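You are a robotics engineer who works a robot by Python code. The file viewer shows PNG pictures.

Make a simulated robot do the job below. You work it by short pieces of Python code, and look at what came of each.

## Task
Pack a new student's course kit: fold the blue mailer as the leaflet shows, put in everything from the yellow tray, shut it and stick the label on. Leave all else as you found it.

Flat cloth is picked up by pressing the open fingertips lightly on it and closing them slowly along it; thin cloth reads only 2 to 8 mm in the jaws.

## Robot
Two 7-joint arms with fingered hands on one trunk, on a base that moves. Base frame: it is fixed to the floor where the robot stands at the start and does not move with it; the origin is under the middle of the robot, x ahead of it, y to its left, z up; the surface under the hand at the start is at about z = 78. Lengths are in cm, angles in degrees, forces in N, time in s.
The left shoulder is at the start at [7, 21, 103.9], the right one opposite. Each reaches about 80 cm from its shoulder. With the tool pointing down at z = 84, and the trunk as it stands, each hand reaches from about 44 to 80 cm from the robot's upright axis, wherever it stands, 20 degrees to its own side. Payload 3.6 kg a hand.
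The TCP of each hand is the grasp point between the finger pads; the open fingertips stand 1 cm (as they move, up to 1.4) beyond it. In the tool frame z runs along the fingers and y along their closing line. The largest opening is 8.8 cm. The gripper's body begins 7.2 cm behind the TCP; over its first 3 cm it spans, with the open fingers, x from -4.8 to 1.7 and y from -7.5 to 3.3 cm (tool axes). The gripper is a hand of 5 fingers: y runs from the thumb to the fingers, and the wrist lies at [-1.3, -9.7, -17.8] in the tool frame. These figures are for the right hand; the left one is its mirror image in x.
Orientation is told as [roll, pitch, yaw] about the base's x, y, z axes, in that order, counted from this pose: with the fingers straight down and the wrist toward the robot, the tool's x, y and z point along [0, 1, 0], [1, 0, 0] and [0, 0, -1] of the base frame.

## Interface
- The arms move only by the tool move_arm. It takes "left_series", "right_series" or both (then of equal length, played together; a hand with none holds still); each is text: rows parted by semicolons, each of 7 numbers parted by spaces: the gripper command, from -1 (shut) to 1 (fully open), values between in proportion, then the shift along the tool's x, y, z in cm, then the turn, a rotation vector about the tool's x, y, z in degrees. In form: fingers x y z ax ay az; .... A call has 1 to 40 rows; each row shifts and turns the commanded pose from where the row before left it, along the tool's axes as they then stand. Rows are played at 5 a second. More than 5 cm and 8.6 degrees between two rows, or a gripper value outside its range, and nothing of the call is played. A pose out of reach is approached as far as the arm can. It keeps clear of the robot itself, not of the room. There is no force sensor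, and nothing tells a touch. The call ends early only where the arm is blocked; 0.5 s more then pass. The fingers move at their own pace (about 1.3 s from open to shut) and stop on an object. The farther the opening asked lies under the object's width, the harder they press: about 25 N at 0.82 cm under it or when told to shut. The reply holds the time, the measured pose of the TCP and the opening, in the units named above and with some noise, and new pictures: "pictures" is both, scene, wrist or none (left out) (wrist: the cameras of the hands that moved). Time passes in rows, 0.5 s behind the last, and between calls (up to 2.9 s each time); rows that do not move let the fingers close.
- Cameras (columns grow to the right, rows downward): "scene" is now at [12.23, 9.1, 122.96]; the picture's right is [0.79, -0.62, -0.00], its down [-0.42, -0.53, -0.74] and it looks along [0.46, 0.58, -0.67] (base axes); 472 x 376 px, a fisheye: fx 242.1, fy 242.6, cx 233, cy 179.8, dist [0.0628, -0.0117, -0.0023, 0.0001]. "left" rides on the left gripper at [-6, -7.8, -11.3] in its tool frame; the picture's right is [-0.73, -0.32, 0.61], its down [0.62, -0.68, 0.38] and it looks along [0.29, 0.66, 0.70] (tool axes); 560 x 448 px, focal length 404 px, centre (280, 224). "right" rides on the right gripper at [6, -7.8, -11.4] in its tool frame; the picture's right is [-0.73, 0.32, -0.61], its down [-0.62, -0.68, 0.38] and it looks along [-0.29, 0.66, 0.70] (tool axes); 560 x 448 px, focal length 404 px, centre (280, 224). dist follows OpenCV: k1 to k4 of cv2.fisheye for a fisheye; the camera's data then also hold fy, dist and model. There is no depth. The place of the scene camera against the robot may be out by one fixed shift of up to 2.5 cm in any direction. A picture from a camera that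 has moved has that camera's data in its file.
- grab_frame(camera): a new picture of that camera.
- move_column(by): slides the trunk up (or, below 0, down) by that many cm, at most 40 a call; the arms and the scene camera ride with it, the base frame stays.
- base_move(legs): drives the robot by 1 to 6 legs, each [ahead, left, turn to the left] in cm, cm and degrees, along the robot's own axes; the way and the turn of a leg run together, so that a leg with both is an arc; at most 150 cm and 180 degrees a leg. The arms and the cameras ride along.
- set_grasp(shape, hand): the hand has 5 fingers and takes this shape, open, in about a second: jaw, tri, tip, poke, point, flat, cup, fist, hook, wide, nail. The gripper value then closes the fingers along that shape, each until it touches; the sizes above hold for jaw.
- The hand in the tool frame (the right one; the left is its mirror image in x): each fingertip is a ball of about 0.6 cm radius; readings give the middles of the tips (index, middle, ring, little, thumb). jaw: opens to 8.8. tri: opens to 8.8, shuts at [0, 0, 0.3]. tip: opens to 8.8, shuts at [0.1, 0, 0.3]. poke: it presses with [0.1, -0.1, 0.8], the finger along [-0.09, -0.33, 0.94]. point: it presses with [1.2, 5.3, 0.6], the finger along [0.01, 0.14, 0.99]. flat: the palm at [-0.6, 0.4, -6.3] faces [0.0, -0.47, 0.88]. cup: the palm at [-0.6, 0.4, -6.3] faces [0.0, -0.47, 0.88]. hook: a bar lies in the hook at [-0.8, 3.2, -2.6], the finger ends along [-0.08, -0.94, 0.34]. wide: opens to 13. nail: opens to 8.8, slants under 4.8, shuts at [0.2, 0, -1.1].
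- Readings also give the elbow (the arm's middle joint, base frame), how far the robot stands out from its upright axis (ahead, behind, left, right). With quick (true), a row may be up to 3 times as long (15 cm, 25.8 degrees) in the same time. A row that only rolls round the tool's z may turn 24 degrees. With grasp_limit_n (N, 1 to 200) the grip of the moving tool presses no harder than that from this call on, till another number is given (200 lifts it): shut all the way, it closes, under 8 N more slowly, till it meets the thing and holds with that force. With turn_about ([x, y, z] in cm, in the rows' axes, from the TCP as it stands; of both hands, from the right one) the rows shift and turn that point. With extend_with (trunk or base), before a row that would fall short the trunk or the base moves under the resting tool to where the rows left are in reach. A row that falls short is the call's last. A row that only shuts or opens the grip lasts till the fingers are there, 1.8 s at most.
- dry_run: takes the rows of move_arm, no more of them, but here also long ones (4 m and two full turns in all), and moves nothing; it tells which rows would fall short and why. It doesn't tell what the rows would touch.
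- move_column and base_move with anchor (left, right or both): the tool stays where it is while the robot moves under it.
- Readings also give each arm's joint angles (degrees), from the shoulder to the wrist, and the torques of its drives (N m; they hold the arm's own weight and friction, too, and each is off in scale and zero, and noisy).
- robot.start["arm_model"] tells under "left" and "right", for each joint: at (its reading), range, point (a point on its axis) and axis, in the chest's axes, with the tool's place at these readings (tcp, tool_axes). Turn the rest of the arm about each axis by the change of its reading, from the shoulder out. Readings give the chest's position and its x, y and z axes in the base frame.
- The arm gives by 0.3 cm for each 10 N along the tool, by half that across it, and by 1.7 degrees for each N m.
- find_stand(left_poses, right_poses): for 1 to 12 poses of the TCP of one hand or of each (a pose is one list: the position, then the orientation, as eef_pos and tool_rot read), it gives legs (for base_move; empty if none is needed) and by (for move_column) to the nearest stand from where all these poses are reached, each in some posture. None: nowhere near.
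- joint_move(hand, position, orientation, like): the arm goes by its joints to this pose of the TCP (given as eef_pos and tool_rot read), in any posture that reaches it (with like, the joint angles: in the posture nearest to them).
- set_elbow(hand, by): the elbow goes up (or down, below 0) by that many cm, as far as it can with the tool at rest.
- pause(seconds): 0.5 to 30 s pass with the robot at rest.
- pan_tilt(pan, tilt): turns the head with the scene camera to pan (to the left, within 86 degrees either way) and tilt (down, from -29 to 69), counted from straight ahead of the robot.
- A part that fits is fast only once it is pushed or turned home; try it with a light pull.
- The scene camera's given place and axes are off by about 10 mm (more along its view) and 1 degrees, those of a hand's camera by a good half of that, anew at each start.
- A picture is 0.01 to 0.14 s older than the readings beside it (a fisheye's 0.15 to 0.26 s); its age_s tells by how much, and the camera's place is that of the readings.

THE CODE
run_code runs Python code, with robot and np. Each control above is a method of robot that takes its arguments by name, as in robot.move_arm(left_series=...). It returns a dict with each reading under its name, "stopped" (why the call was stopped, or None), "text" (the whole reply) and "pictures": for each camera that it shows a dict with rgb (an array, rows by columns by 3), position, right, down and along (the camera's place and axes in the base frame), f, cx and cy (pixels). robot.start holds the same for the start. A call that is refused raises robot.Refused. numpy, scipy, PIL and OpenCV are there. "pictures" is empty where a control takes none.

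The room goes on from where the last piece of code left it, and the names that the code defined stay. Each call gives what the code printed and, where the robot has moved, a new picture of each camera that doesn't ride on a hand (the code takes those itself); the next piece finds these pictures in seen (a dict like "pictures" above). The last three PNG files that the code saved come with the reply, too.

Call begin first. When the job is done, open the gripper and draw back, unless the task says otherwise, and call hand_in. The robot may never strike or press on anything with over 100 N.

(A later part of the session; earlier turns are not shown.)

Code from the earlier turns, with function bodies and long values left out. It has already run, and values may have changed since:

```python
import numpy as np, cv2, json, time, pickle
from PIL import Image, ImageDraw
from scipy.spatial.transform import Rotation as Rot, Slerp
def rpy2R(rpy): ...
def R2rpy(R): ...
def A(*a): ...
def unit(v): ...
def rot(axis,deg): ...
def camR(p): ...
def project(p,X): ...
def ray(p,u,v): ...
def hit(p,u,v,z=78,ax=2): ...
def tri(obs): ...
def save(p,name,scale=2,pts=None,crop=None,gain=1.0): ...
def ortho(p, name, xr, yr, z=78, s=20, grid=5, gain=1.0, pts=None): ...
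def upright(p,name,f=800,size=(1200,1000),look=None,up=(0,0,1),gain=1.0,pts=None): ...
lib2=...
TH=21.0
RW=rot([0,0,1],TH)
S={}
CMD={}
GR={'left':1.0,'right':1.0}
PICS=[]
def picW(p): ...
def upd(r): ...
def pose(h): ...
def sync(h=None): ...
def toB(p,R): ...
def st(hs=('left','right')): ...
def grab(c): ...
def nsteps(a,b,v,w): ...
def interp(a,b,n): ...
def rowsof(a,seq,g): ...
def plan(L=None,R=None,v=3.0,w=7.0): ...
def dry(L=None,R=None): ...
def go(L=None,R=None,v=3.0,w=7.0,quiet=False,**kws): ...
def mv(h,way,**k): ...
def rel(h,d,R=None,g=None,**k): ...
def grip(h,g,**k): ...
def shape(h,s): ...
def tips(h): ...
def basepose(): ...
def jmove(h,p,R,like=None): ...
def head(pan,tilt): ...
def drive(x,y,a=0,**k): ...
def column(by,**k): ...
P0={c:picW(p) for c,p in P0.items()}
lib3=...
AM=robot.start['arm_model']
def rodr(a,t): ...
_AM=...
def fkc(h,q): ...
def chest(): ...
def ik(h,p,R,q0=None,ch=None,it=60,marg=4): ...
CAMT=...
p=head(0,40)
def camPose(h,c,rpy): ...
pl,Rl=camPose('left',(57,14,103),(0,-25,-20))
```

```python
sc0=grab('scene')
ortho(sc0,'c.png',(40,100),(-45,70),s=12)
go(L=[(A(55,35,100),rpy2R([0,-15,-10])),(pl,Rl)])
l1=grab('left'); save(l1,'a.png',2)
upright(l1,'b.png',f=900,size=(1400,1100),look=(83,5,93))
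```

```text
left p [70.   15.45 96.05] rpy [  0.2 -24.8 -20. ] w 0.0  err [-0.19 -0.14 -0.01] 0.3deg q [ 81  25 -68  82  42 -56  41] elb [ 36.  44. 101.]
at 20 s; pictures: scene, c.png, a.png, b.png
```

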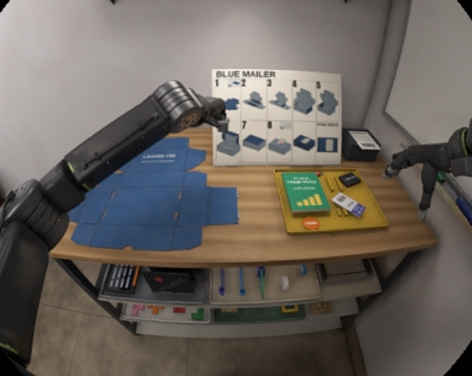

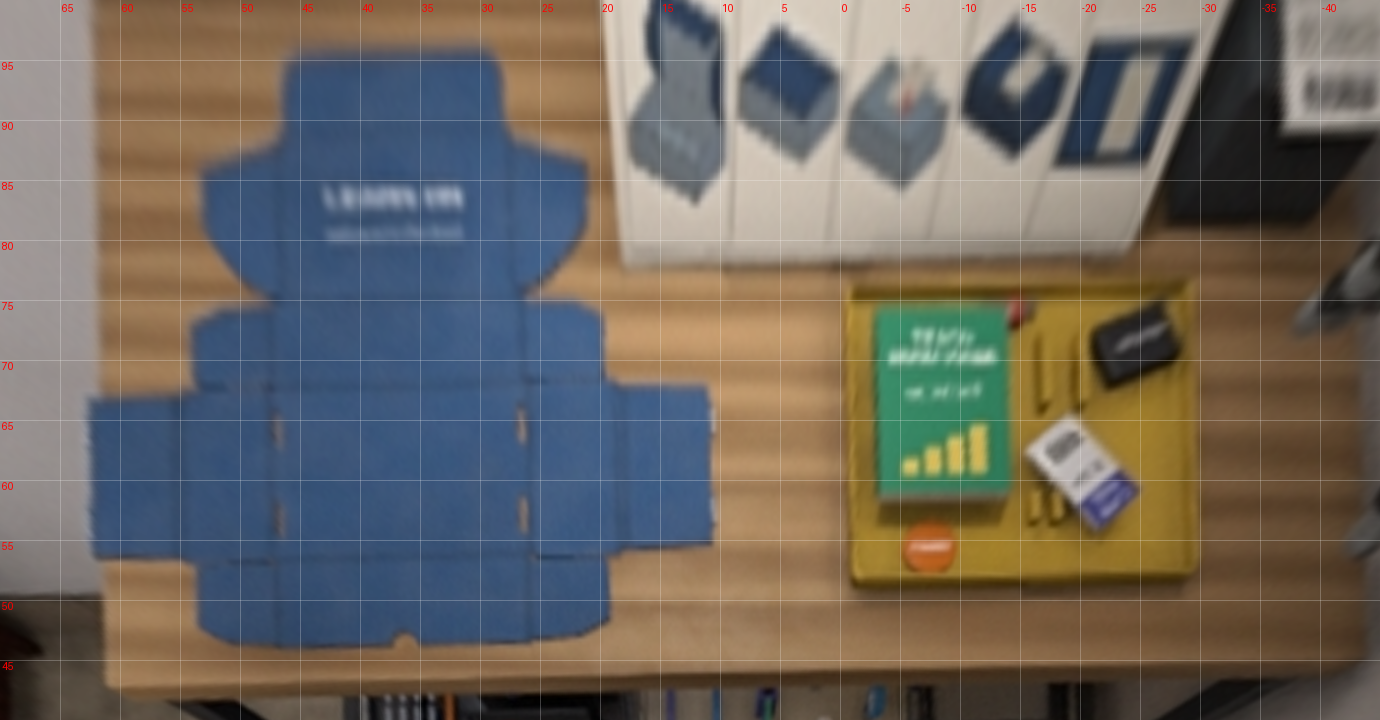

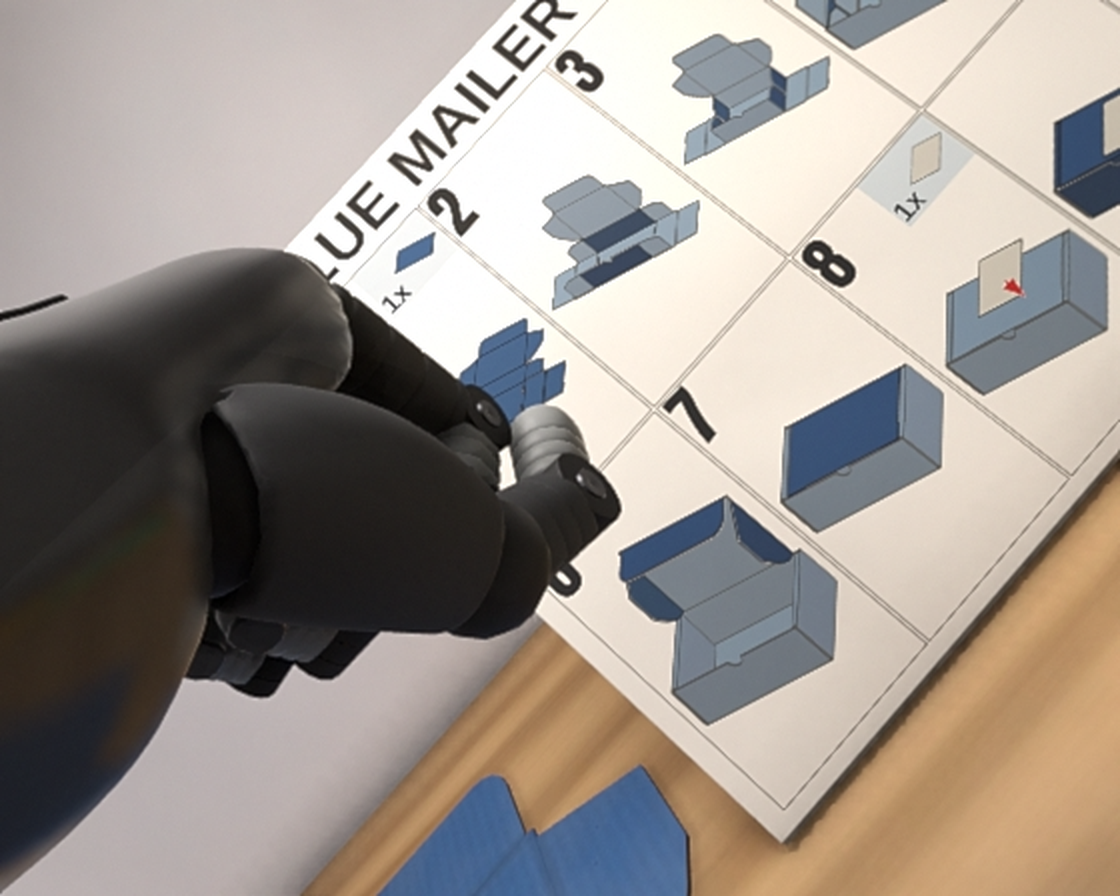

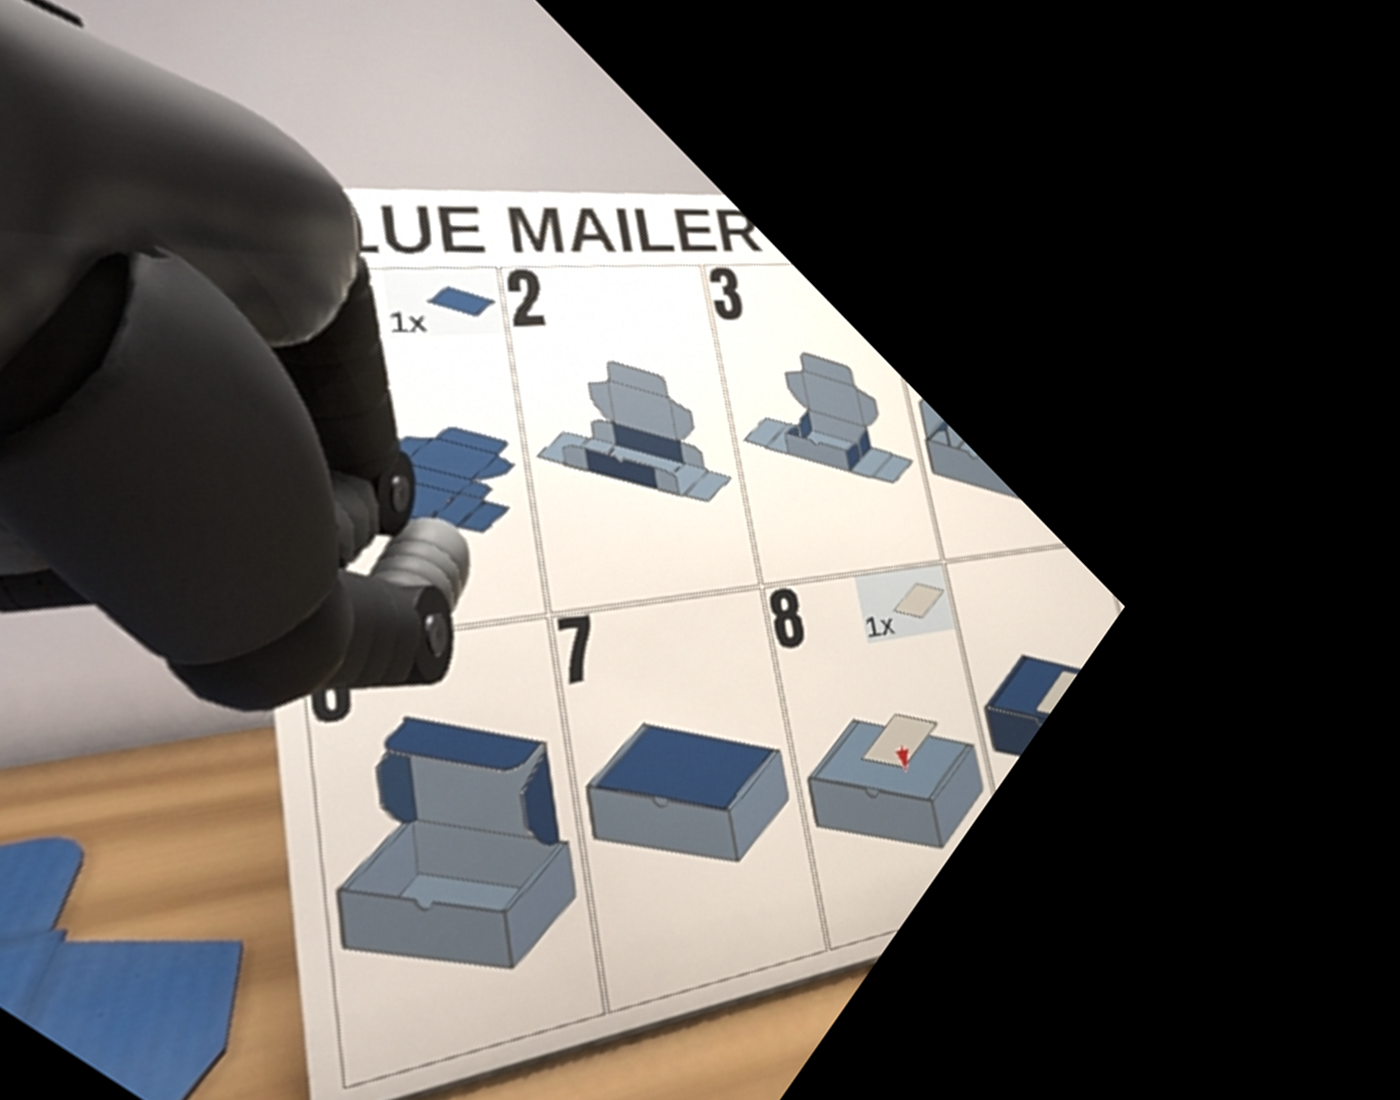

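```python
pl,Rl=camPose('left',(60,2,105),(0,-25,-28)); print(pl,ik('left',pl,Rl)[:3])
go(L=(pl,Rl))
l2=grab('left')
upright(l2,'a.png',f=1500,size=(1400,900),look=(86,-11,97.5))
pl,Rl=camPose('left',(58,-1,101),(0,-18,-35)); print(pl,ik('left',pl,Rl)[:3])
go(L=(pl,Rl))
l3=grab('left')
upright(l3,'b.png',f=1000,size=(1400,1000),look=(81,-17,86))
```

```text
[73.28  1.74 98.06] (array([ 89.36,  -0.84, -73.15,  47.26,  53.62, -43.7 ,  27.23]), np.float64(1.3528330643921842e-14), np.float64(8.985546681722741e-15))
left p [73.36  1.64 98.11] rpy [  0.1 -25.  -28. ] w 0.0  err [ 0.08 -0.1   0.05] 0.1deg q [ 87  -2 -67  48  48 -47  26] elb [ 38.  29. 104.]
[70.38 -2.34 92.66] (array([ 86.53,  -6.34, -74.22,  42.37,  61.35, -44.58,  17.45]), np.float64(3.202372833989377e-14), np.float64(2.280688446348672e-14))
left p [70.14 -2.53 92.61] rpy [  0.1 -18.1 -35.2] w 0.0  err [-0.23 -0.18 -0.05] 0.2deg q [ 88  -5 -78  45  63 -44  20] elb [ 37.  27. 104.]
at 23 s; pictures: scene, a.png, b.png
```

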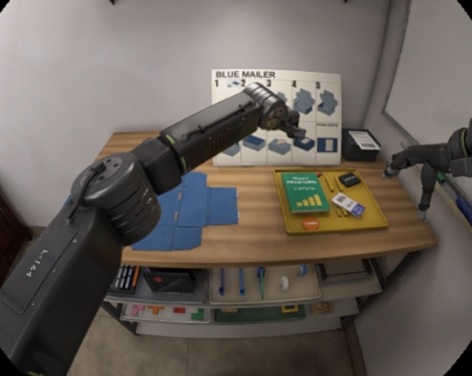

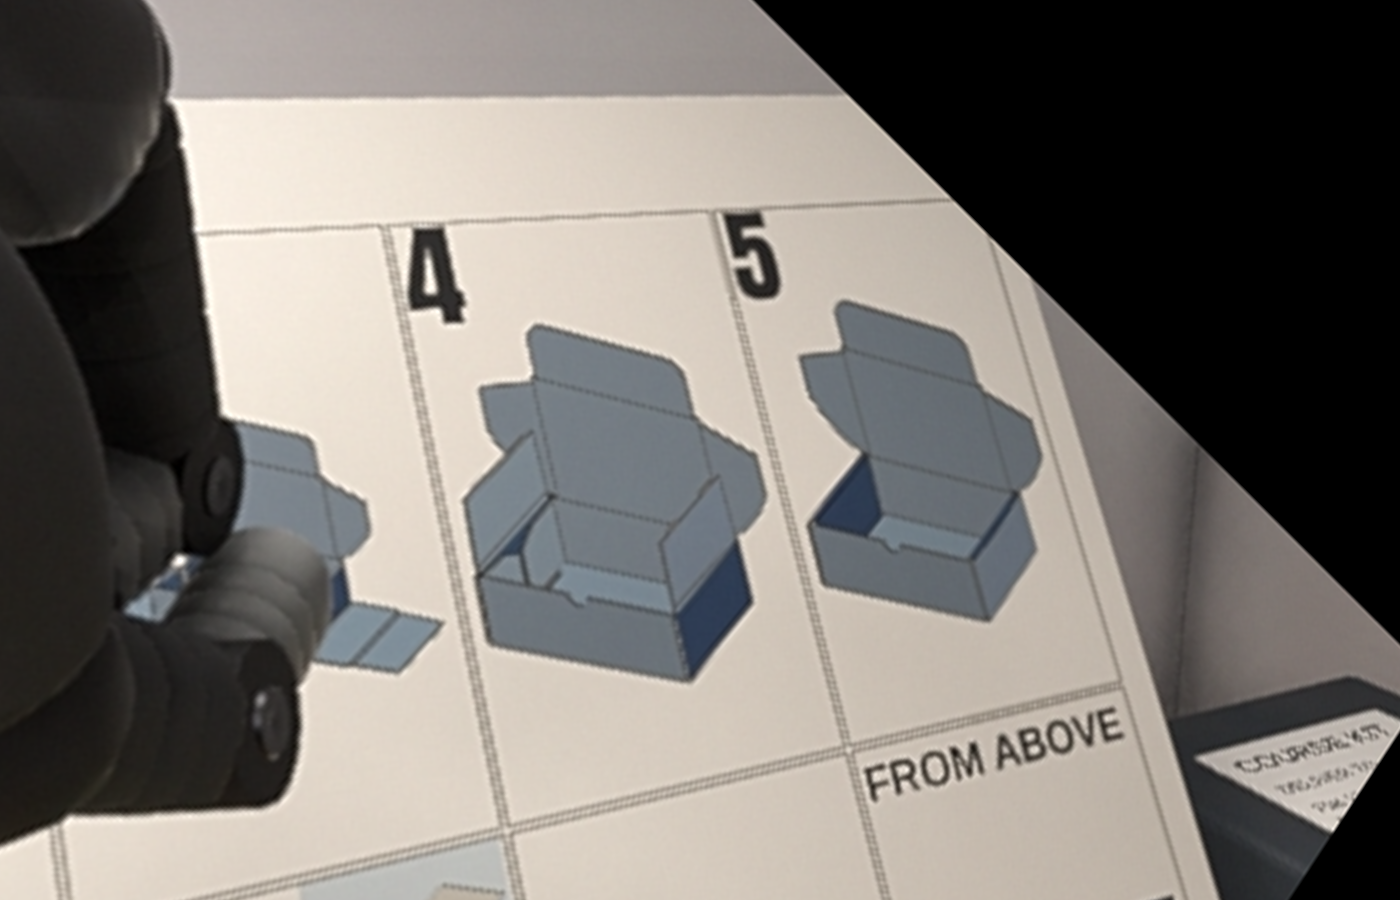

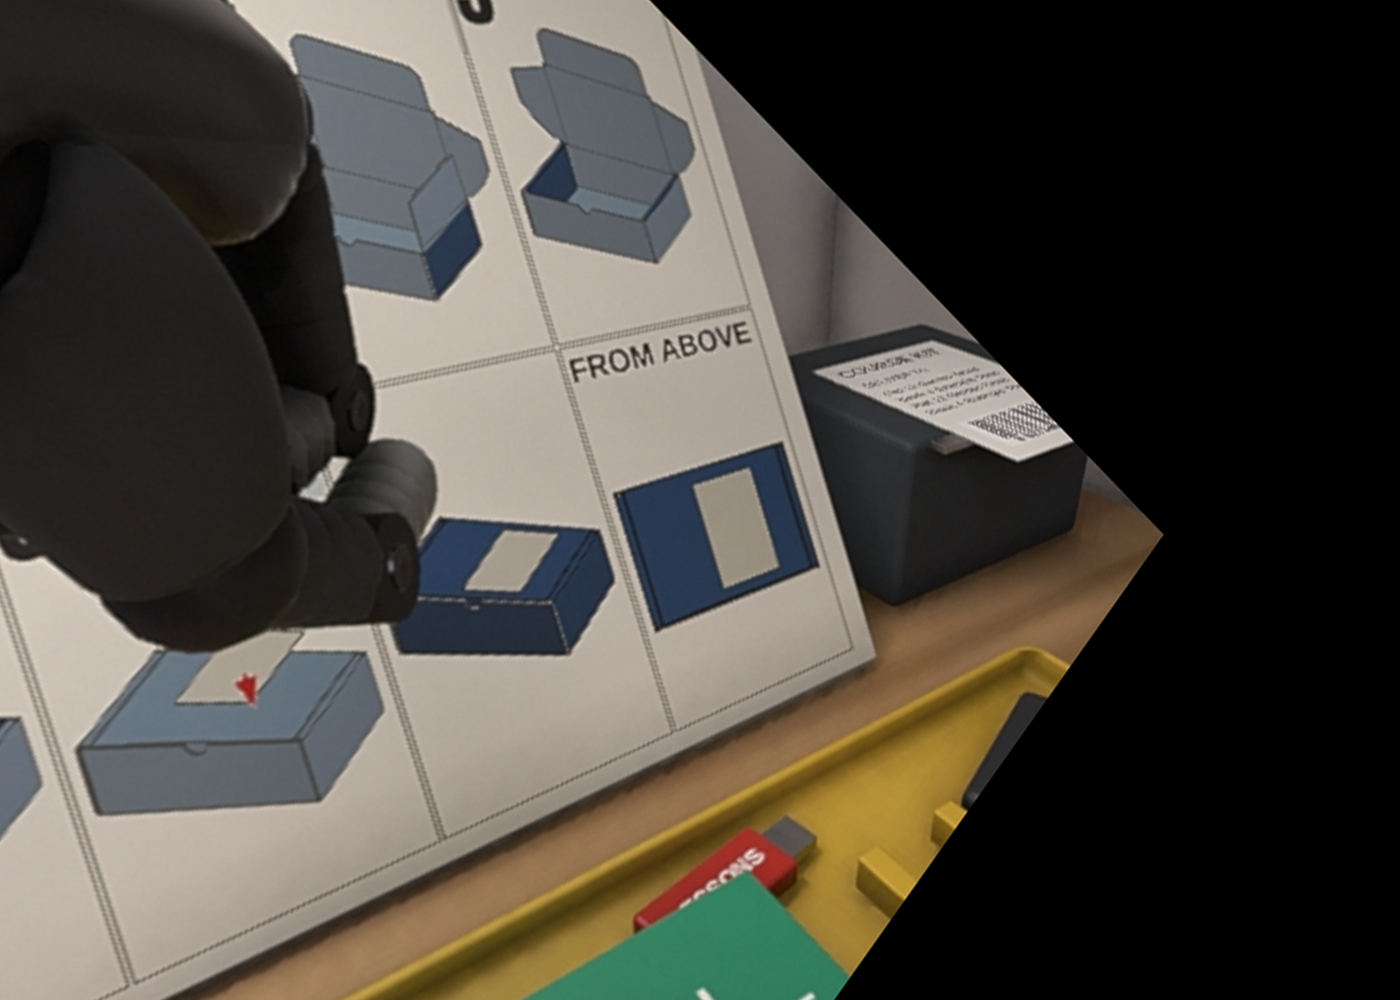

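```python
views=[]
def look(h,c,rpy,name=None,**k):
    p,R=camPose(h,c,rpy); q=ik(h,p,R); 
    if q[1]>0.3: print('ik poor',q[:3])
    mv(h,(p,R),**k); upd(robot.pause(seconds=0.5)); im=grab(h)
    if name: save(im,name,2)
    return im
t1=look('left',(48,-6,104),(0,8,-15),'a.png')
t2=look('left',(50,-18,103),(0,10,0),'b.png')
t3=look('left',(56,2,102),(0,12,-40),'c.png')
```

```text
left p [54.98 -1.68 91.71] rpy [  0.3   8.  -15.4] w 0.0  err [-0.52  0.11 -0.01] 0.5deg q [102  -3 -93  70  78 -75  61] elb [ 37.  29. 110.]
ik poor (array([ 98.23, -19.  , -90.52,  51.19,  71.78, -77.  ,  72.58]), np.float64(2.2256721554163406), np.float64(6.330093503586371))
left p [55.16 -9.14 90.64] rpy [-0.3  9.4 -4.1] w 0.0  err [-0.56  2.86  0.12] 4.1deg q [ 99 -23 -91  43  75 -80  63] elb [ 34.  18. 108.]
left p [64.77  5.26 89.49] rpy [  0.   11.4 -44.2] w 0.0  err [0.86 2.06 0.16] 4.2deg q [ 93  -5 -82  37  87 -71  -3] elb [ 37.  28. 106.]
at 29 s; pictures: scene, a.png, b.png, c.png
```

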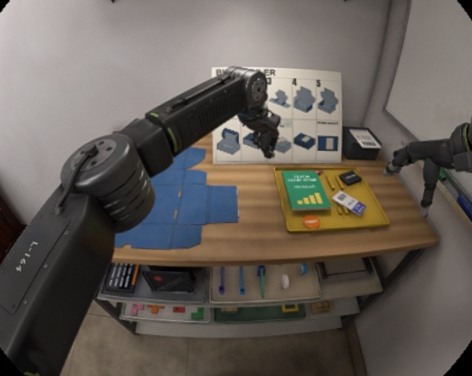

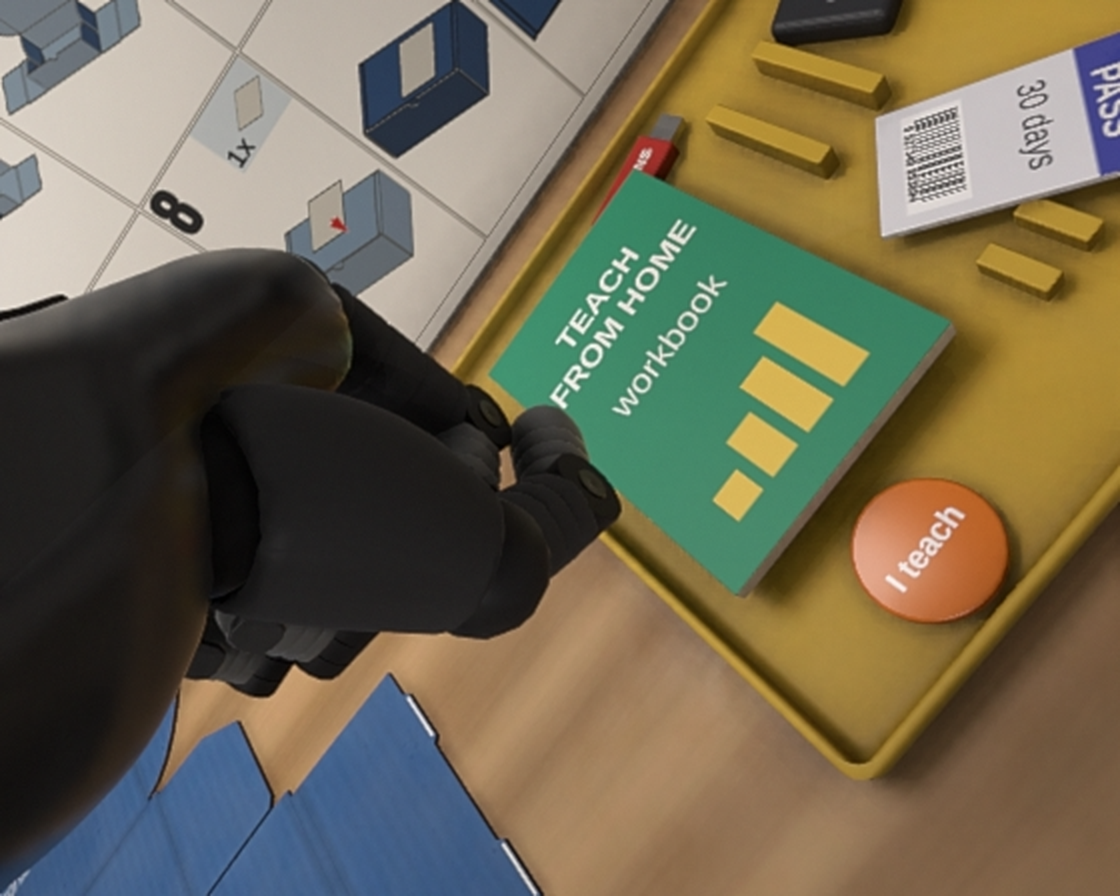

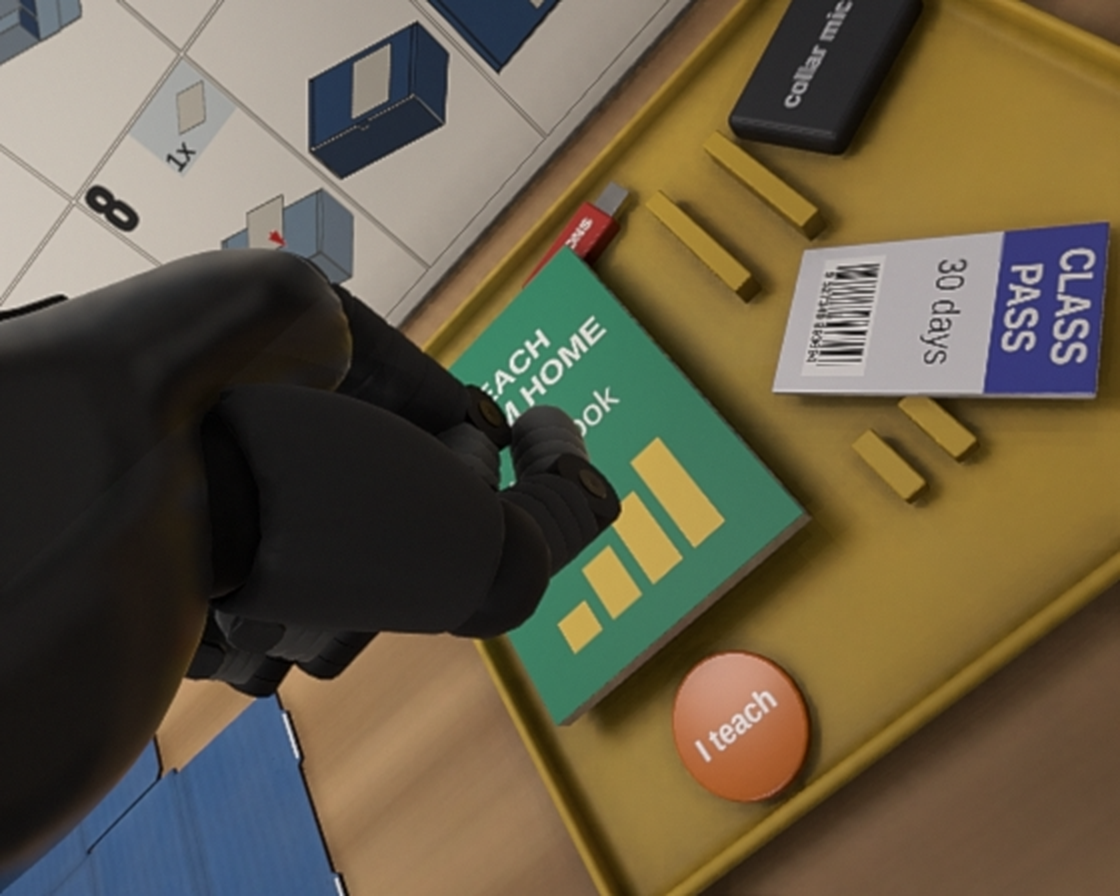

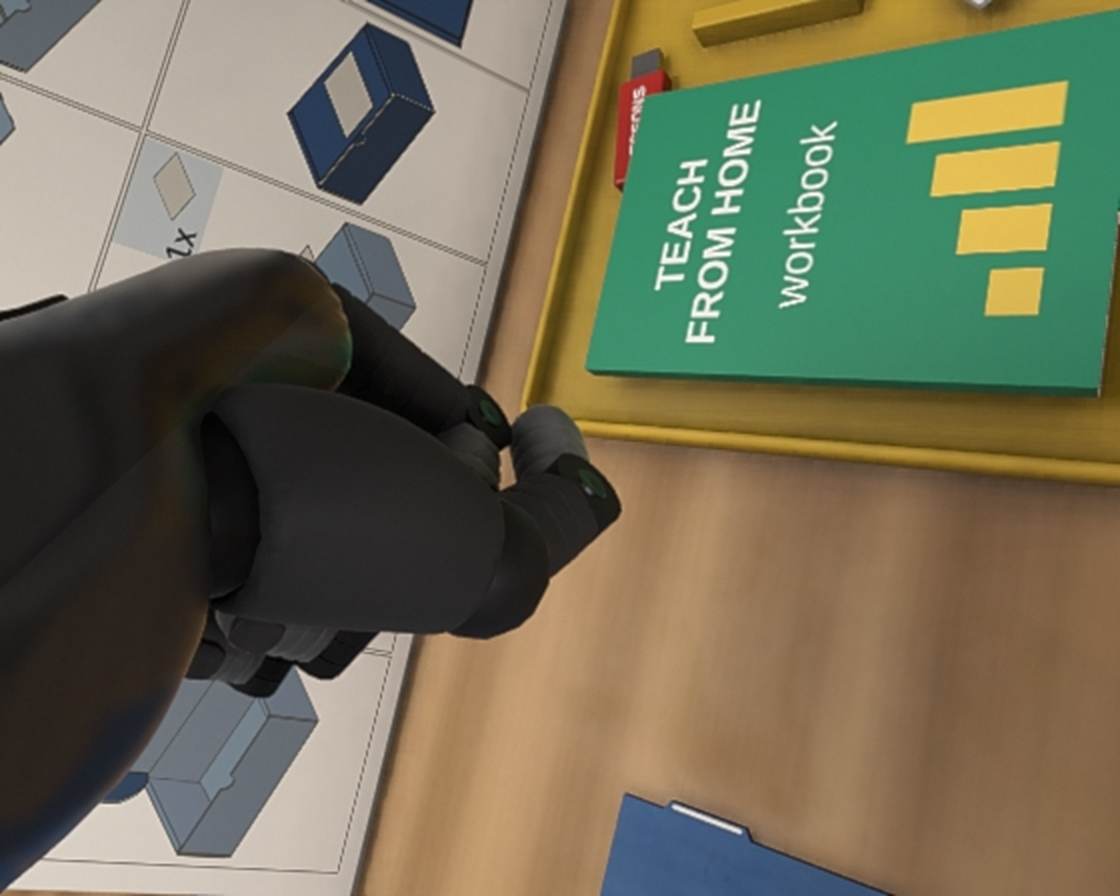

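```python
lib4=r'''
LOG=[]
def go(L=None,R=None,v=3.0,w=7.0,quiet=False,**kws):
    seq=plan(L,R,v,w); n=len(next(iter(seq.values())))
    for i in range(0,n,40):
        kw={}; gs={}
        for h in seq:
            rr,g=rowsof(CMD[h],seq[h][i:i+40],GR[h]); kw[h+'_series']='; '.join(rr); gs[h]=g
        r=upd(robot.move_arm(pictures='none',**kw,**kws)); LOG.append(r['text'])
        for h in seq: CMD[h]=seq[h][i:i+40][-1][:2]; GR[h]=gs[h]
        extra=[l for l in r['text'].split('\n') if l.split(':')[0] not in robot.start and l.strip()]
        if extra: print('NOTE:',extra)
        if r['stopped'] or any(('short' in l or 'reach' in l or 'block' in l) for l in extra):
            print('STOPPED:',r['stopped']); st(list(seq))
            for h in seq: sync(h)
            return False
    if not quiet: st(list(seq))
    return True
'''
open('lib4.py','w').write(lib4); exec(lib4)
sync()
m1=look('left',(44,26,106),(0,8,-20))
m2=look('left',(42,44,108),(0,5,-15))
m3=look('left',(58,44,110),(0,5,-15))
for m,n in ((m1,'a'),(m2,'b'),(m3,'c')): ortho(m,n+'.png',(40,100),(5,70),s=18,z=78.2)
print(LOG[-1])
```

```text
NOTE: ["left joints allow a turn about the tool's z of: [80.0, -90.0]"]
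left p [51.5  29.66 93.98] rpy [  0.2   7.8 -20. ] w 0.0  err [-0.33  0.13  0.26] 0.3deg q [110  54 -97 110  86 -71  39] elb [ 27.  56. 110.]
NOTE: ["left joints allow a turn about the tool's z of: [60.0, -60.0]"]
left p [49.82 48.31 96.34] rpy [  0.    4.9 -14.9] w 0.0  err [-0.28  0.27  0.28] 0.1deg q [111  77 -93 105  92 -74  14] elb [ 16.  62. 106.]
NOTE: ["left joints allow a turn about the tool's z of: [20.0, -80.0]"]
left p [65.89 48.24 98.38] rpy [ -0.1   5.  -14.9] w 0.0  err [-0.21  0.2   0.32] 0.1deg q [106  46 -93  54  98 -72  -6] elb [ 30.  53. 110.]
time_s: 37.1
left_eef_pos: [44.23, 68.65, 98.38]
left_tool_rot: [-0.1, 5.0, 6.1]
left_gripper_width: 0.0
left_shape: fist
left_fingertips: [[-0.46, -0.47, -4.76], [0.78, -0.58, -4.84], [1.99, -0.78, -5.29], [3.09, -0.75, -5.61], [-1.58, 1.52, -1.71]]
left_joint angles: [106.5, 45.9, -92.9, 54.3, 97.6, -72.1, -6.3]
left_joint torques: [13.57, -1.83, 4.43, -0.27, 0.01, 0.5, 0.05]
left_elbow: [8.79, 60.05, 109.94]
right_eef_pos: [44.63, 0.32, 100.0]
right_tool_rot: [0.3, -0.5, 30.8]
right_gripper_width: 8.75
right_shape: jaw
right_fingertips: [[0.53, 4.91, 0.16], [-0.88, 5.0, 0.28], [-2.28, 5.0, -0.11], [-3.59, 4.82, -1.63], [-0.02, -4.99, 0.09]]
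right_joint angles: [146.5, 79.9, -118.5, 130.3, -89.4, 76.0, -138.6]
right_joint torques: [4.0, -9.48, 6.11, -3.1, -0.31, -0.53, -0.02]
right_elbow: [25.85, -31.92, 109.4]
left joints allow a turn about the tool's z of: [20.0, -80.0]
trunk travel left (down, up): [-57.1, 36.9]
robot x, y, heading: [-4.19, 11.06, 21.0]
stands out: [70.1, 26.7, 47.3, 57.7]
chest position: [-3.96, 11.34, 103.26]
chest axes: [[0.934, 0.3573, -0.0023], [-0.3573, 0.934, -0.0001], [0.0022, 0.0009, 1.0]]
head pan, tilt: [0.1, 40.0]
at 38 s; pictures: scene, a.png, b.png, c.png
```

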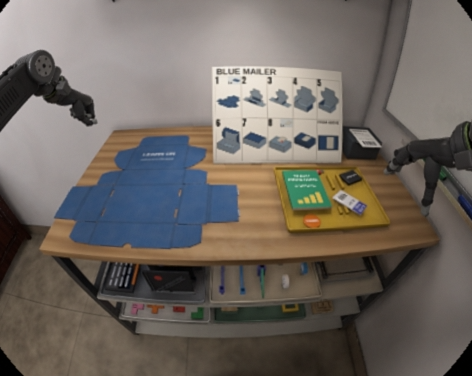

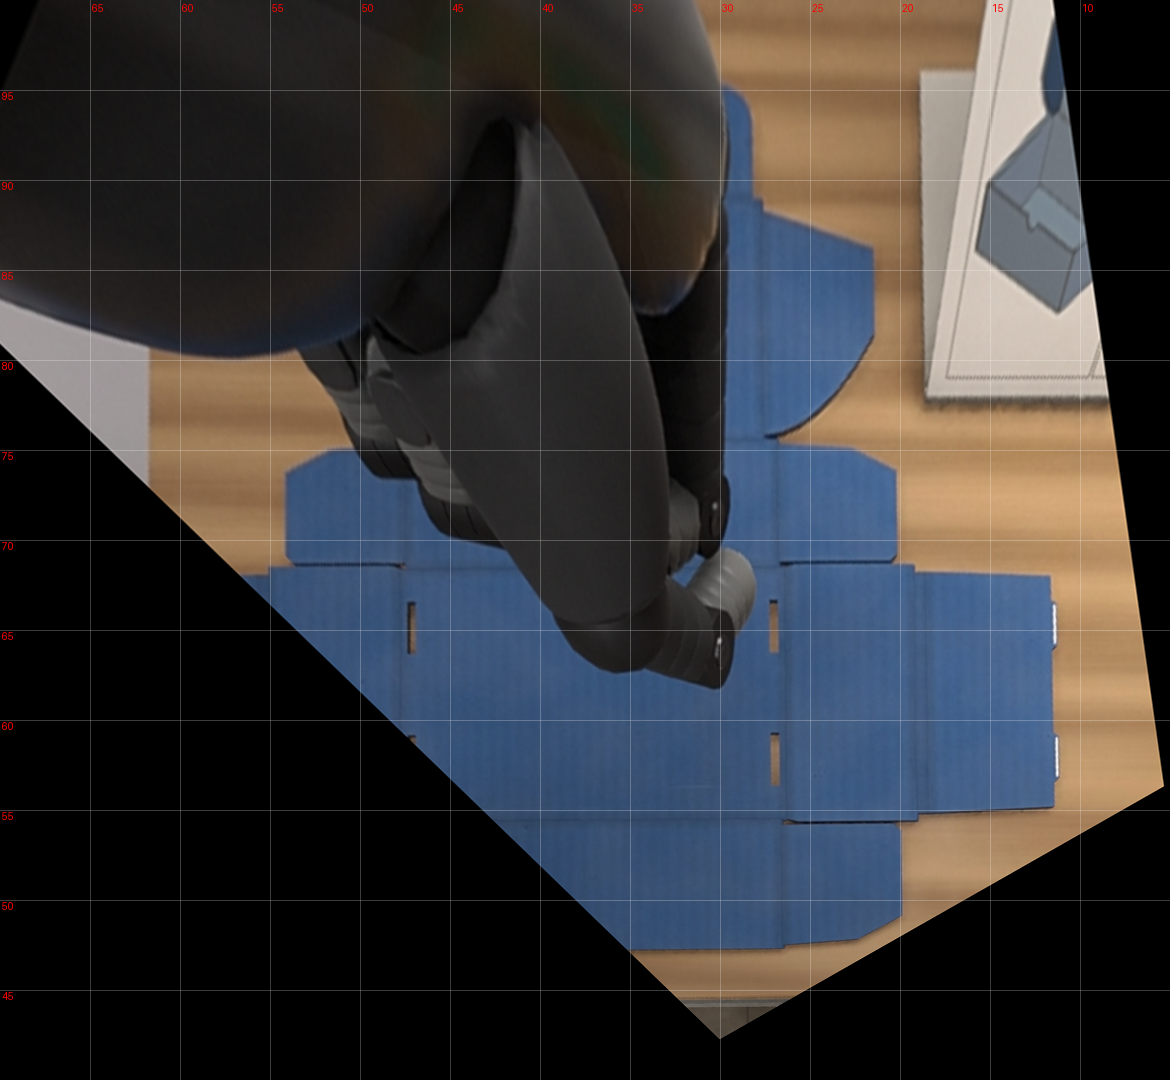

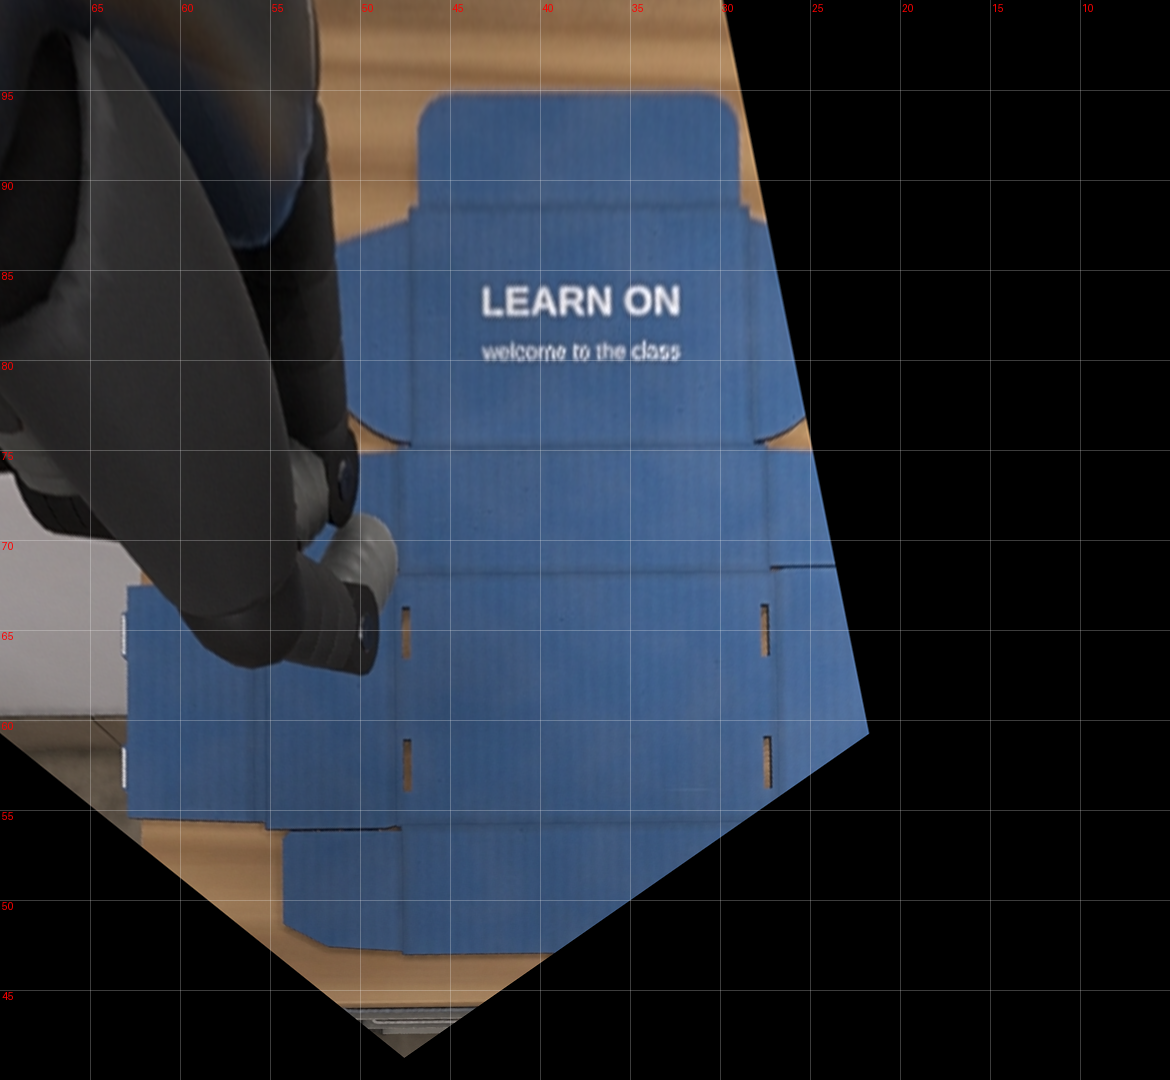

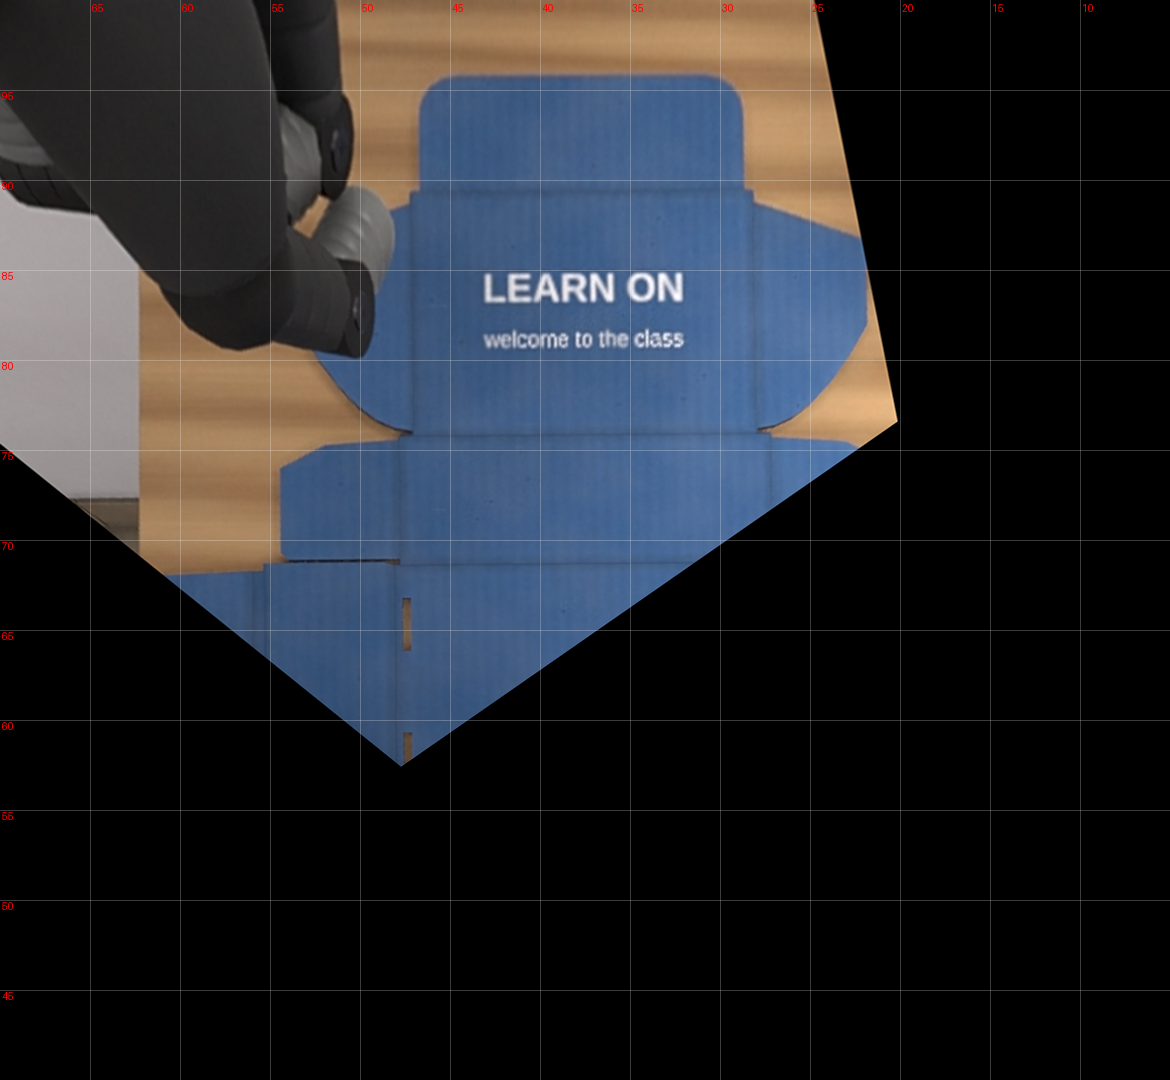

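```python
lib4=lib4.replace("and l.strip()]","and l.strip() and 'joints allow' not in l]"); open('lib4.py','w').write(lib4); exec(lib4)
go(L=(A(52,42,96),rpy2R([0,0,-15])),R=(A(48,-6,96),rpy2R([0,0,15])))
column(12)
drive(3,37,0)
st()
sc1=head(0,48); save(sc1,'a.png',3)
```

```text
left p [51.76 41.99 96.38] rpy [  0.3  -0.2 -15. ] w 0.0  err [-0.24 -0.01  0.38] 0.4deg q [109  72 -93 110  85 -68  26] elb [ 19.  61. 108.]
right p [48.01 -6.06 95.86] rpy [-0.2  0.3 15.3] w 8.75  err [ 0.01 -0.06 -0.14] 0.5deg q [ 132   58 -119  124  -97   61 -126] elb [ 22. -33. 115.]
chest [-3.89, 11.37, 115.5] None
base [ 3.01 36.71  0.3 ] None
left p [ 54.45  67.4  108.33] rpy [  0.2  -0.1 -14.5] w 0.0  err [0. 0. 0.] 0.0deg q [113  72 -97 110  86 -68  26] elb [ 21.  86. 120.]
right p [ 50.87  19.4  107.91] rpy [-0.3  0.4 15.7] w 8.75  err [0. 0. 0.] 0.0deg q [ 133   57 -119  124  -96   61 -127] elb [ 25.  -8. 127.]
at 45 s; pictures: scene, a.png
```

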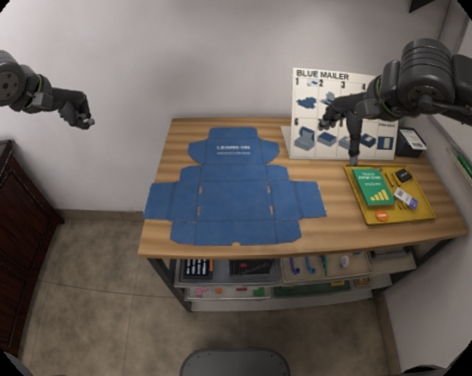

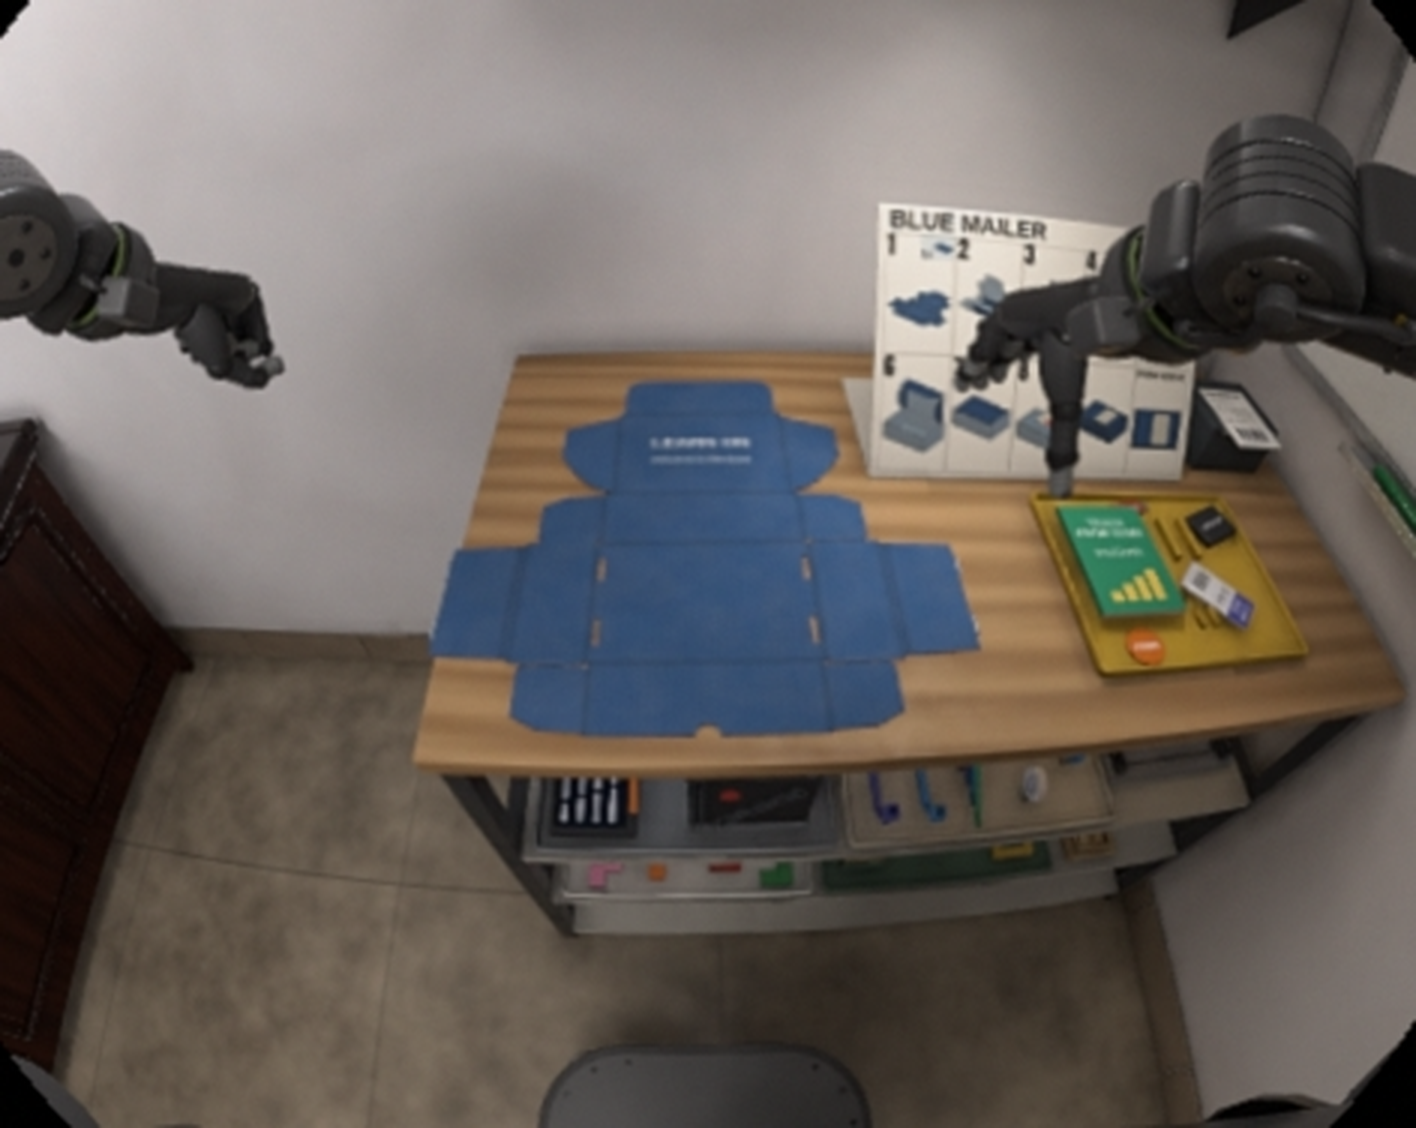

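```python
shape('right','fist')
go(R=(A(48,0,104),rpy2R([0,0,20])))
CL=[]
for c,rpy in [((42,56,106),(0,5,-45)),((58,66,104),(0,0,-85)),((40,36,104),(0,5,-10)),((34,46,96),(0,-18,-25)),((52,46,108),(0,15,-40))]:
    CL.append(look('left',c,rpy,v=4,w=8))
go(L=(A(50,72,102),rpy2R([0,0,-30])),v=4)
CR=[]
for c,rpy in [((42,18,106),(0,5,45)),((58,8,106),(0,0,85)),((40,36,104),(0,5,10)),((34,28,96),(0,-18,25)),((52,28,108),(0,15,40))]:
    CR.append(look('right',c,rpy,v=4,w=8))
go(R=(A(48,4,102),rpy2R([0,0,30])),v=4)
CS=[head(0,48),head(-20,60),head(20,35),head(0,52)]
def sheet(ps,name,n=3,scale=1):
    ims=[Image.fromarray(p['rgb']) if isinstance(p,dict) else p for p in ps]
    w=max(i.width for i in ims); h=max(i.height for i in ims); o=Image.new('RGB',(w*n,h*((len(ims)+n-1)//n)))
    for k,i in enumerate(ims): o.paste(i,(w*(k%n),h*(k//n)))
    o.resize((int(o.width*scale),int(o.height*scale)),Image.LANCZOS).save(name)
sheet(CL,'a.png'); sheet(CR,'b.png')
```

```text
right p [ 48.02  -0.07 103.93] rpy [ 0.2  0.2 19.9] w 0.01  err [ 0.02 -0.07 -0.07] 0.3deg q [ 131   92 -118  117  -89   65 -173] elb [ 12. -15. 115.]
left p [50.93 55.15 94.04] rpy [  0.1   5.2 -45.3] w 0.0  err [-0.11 -0.29 -0.02] 0.4deg q [  96   61 -104  116   83  -50   12] elb [ 27.  84. 117.]
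left p [64.53 58.56 92.89] rpy [  0.1  -0.2 -85.3] w 0.0  err [-0.12 -0.19  0.19] 0.4deg q [ 84  36 -89  53 124 -73 -76] elb [ 36.  74. 113.]
left p [47.72 40.44 92.35] rpy [  0.   5. -10.] w 0.0  err [-0.   -0.29  0.29] 0.0deg q [  99   30 -109  123   54  -72   92] elb [ 37.  71. 120.]
left p [46.28 46.54 87.76] rpy [  0.  -18.  -24.7] w 0.0  err [-0.14 -0.28  0.1 ] 0.3deg q [  88   52 -122  136    2  -58   95] elb [ 31.  81. 114.]
left p [59.24 47.38 95.07] rpy [ -0.2  15.1 -39.9] w 0.0  err [-0.14 -0.26  0.  ] 0.3deg q [ 108   30 -120   89  102  -50   14] elb [ 37.  71. 124.]
left p [ 49.95  71.87 102.15] rpy [ -0.3   0.1 -29.9] w 0.0  err [-0.05 -0.13  0.15] 0.3deg q [ 124   85 -119  113   97  -57   -4] elb [ 15.  88. 118.]
right p [51.08 18.54 93.92] rpy [-0.2  5.2 45. ] w 0.01  err [ 0.04 -0.01 -0.04] 0.3deg q [ 114   59 -125  117  -93   41 -166] elb [ 27.  -9. 121.]
ik poor (array([ 117.02,   43.84, -143.  ,  102.14, -117.49,    7.75, -168.  ]), np.float64(4.826961359299454), np.float64(33.660351181656516))
NOTE: ['right hand out of reach, approached as far as the arm can: row 1 (row 1: joint 7 at its end (1 is at the shoulder); short by 1.5 cm and 5.0 degrees)']
STOPPED: None
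right p [51.85 18.18 93.95] rpy [-0.1  4.5 46.9] w 0.01  err [-12.81   2.93  -0.65] 38.4deg q [ 110   59 -121  115  -91   41 -172] elb [ 27.  -9. 120.]
right p [47.76 31.28 91.98] rpy [ 0.   5.3 10.3] w 0.01  err [0.05 0.01 0.02] 0.4deg q [ 102   34 -114  125 -125   68  -88] elb [ 36.   1. 120.]
ik poor (array([  -0.92,   20.73,  -16.87,  135.45, -160.  ,   71.88, -168.  ]), np.float64(0.31989140705542723), np.float64(6.48194888288039))
NOTE: ['right hand out of reach, approached as far as the arm can: row 4 (row 4: joint 5 at its end (1 is at the shoulder); short by 1.4 cm and 6.0 degrees)']
STOPPED: None
right p [46.84 28.09 88.53] rpy [  0.5 -12.9  21.9] w 0.01  err [0.39 0.9  0.96] 5.9deg q [  77   52 -104  136 -164   64  -98] elb [ 31.  -6. 110.]
right p [59.52 26.42 95.09] rpy [ 0.2 15.4 39.9] w 0.01  err [0.15 0.07 0.12] 0.5deg q [  97   35 -102   89  -89   61 -165] elb [ 37.   1. 118.]
NOTE: ['right hand out of reach, approached as far as the arm can: row 7 (row 7: joint 7 at its end (1 is at the shoulder); short by 2.7 cm and 2.0 degrees)']
STOPPED: None
right p [ 48.94   6.52 101.37] rpy [-0.2  1.3 30.5] w 0.01  err [ 0.94  2.52 -0.63] 1.4deg q [ 104   84  -98  120  -90   59 -173] elb [ 16. -14. 117.]
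at 80 s; pictures: scene, a.png, b.png
```

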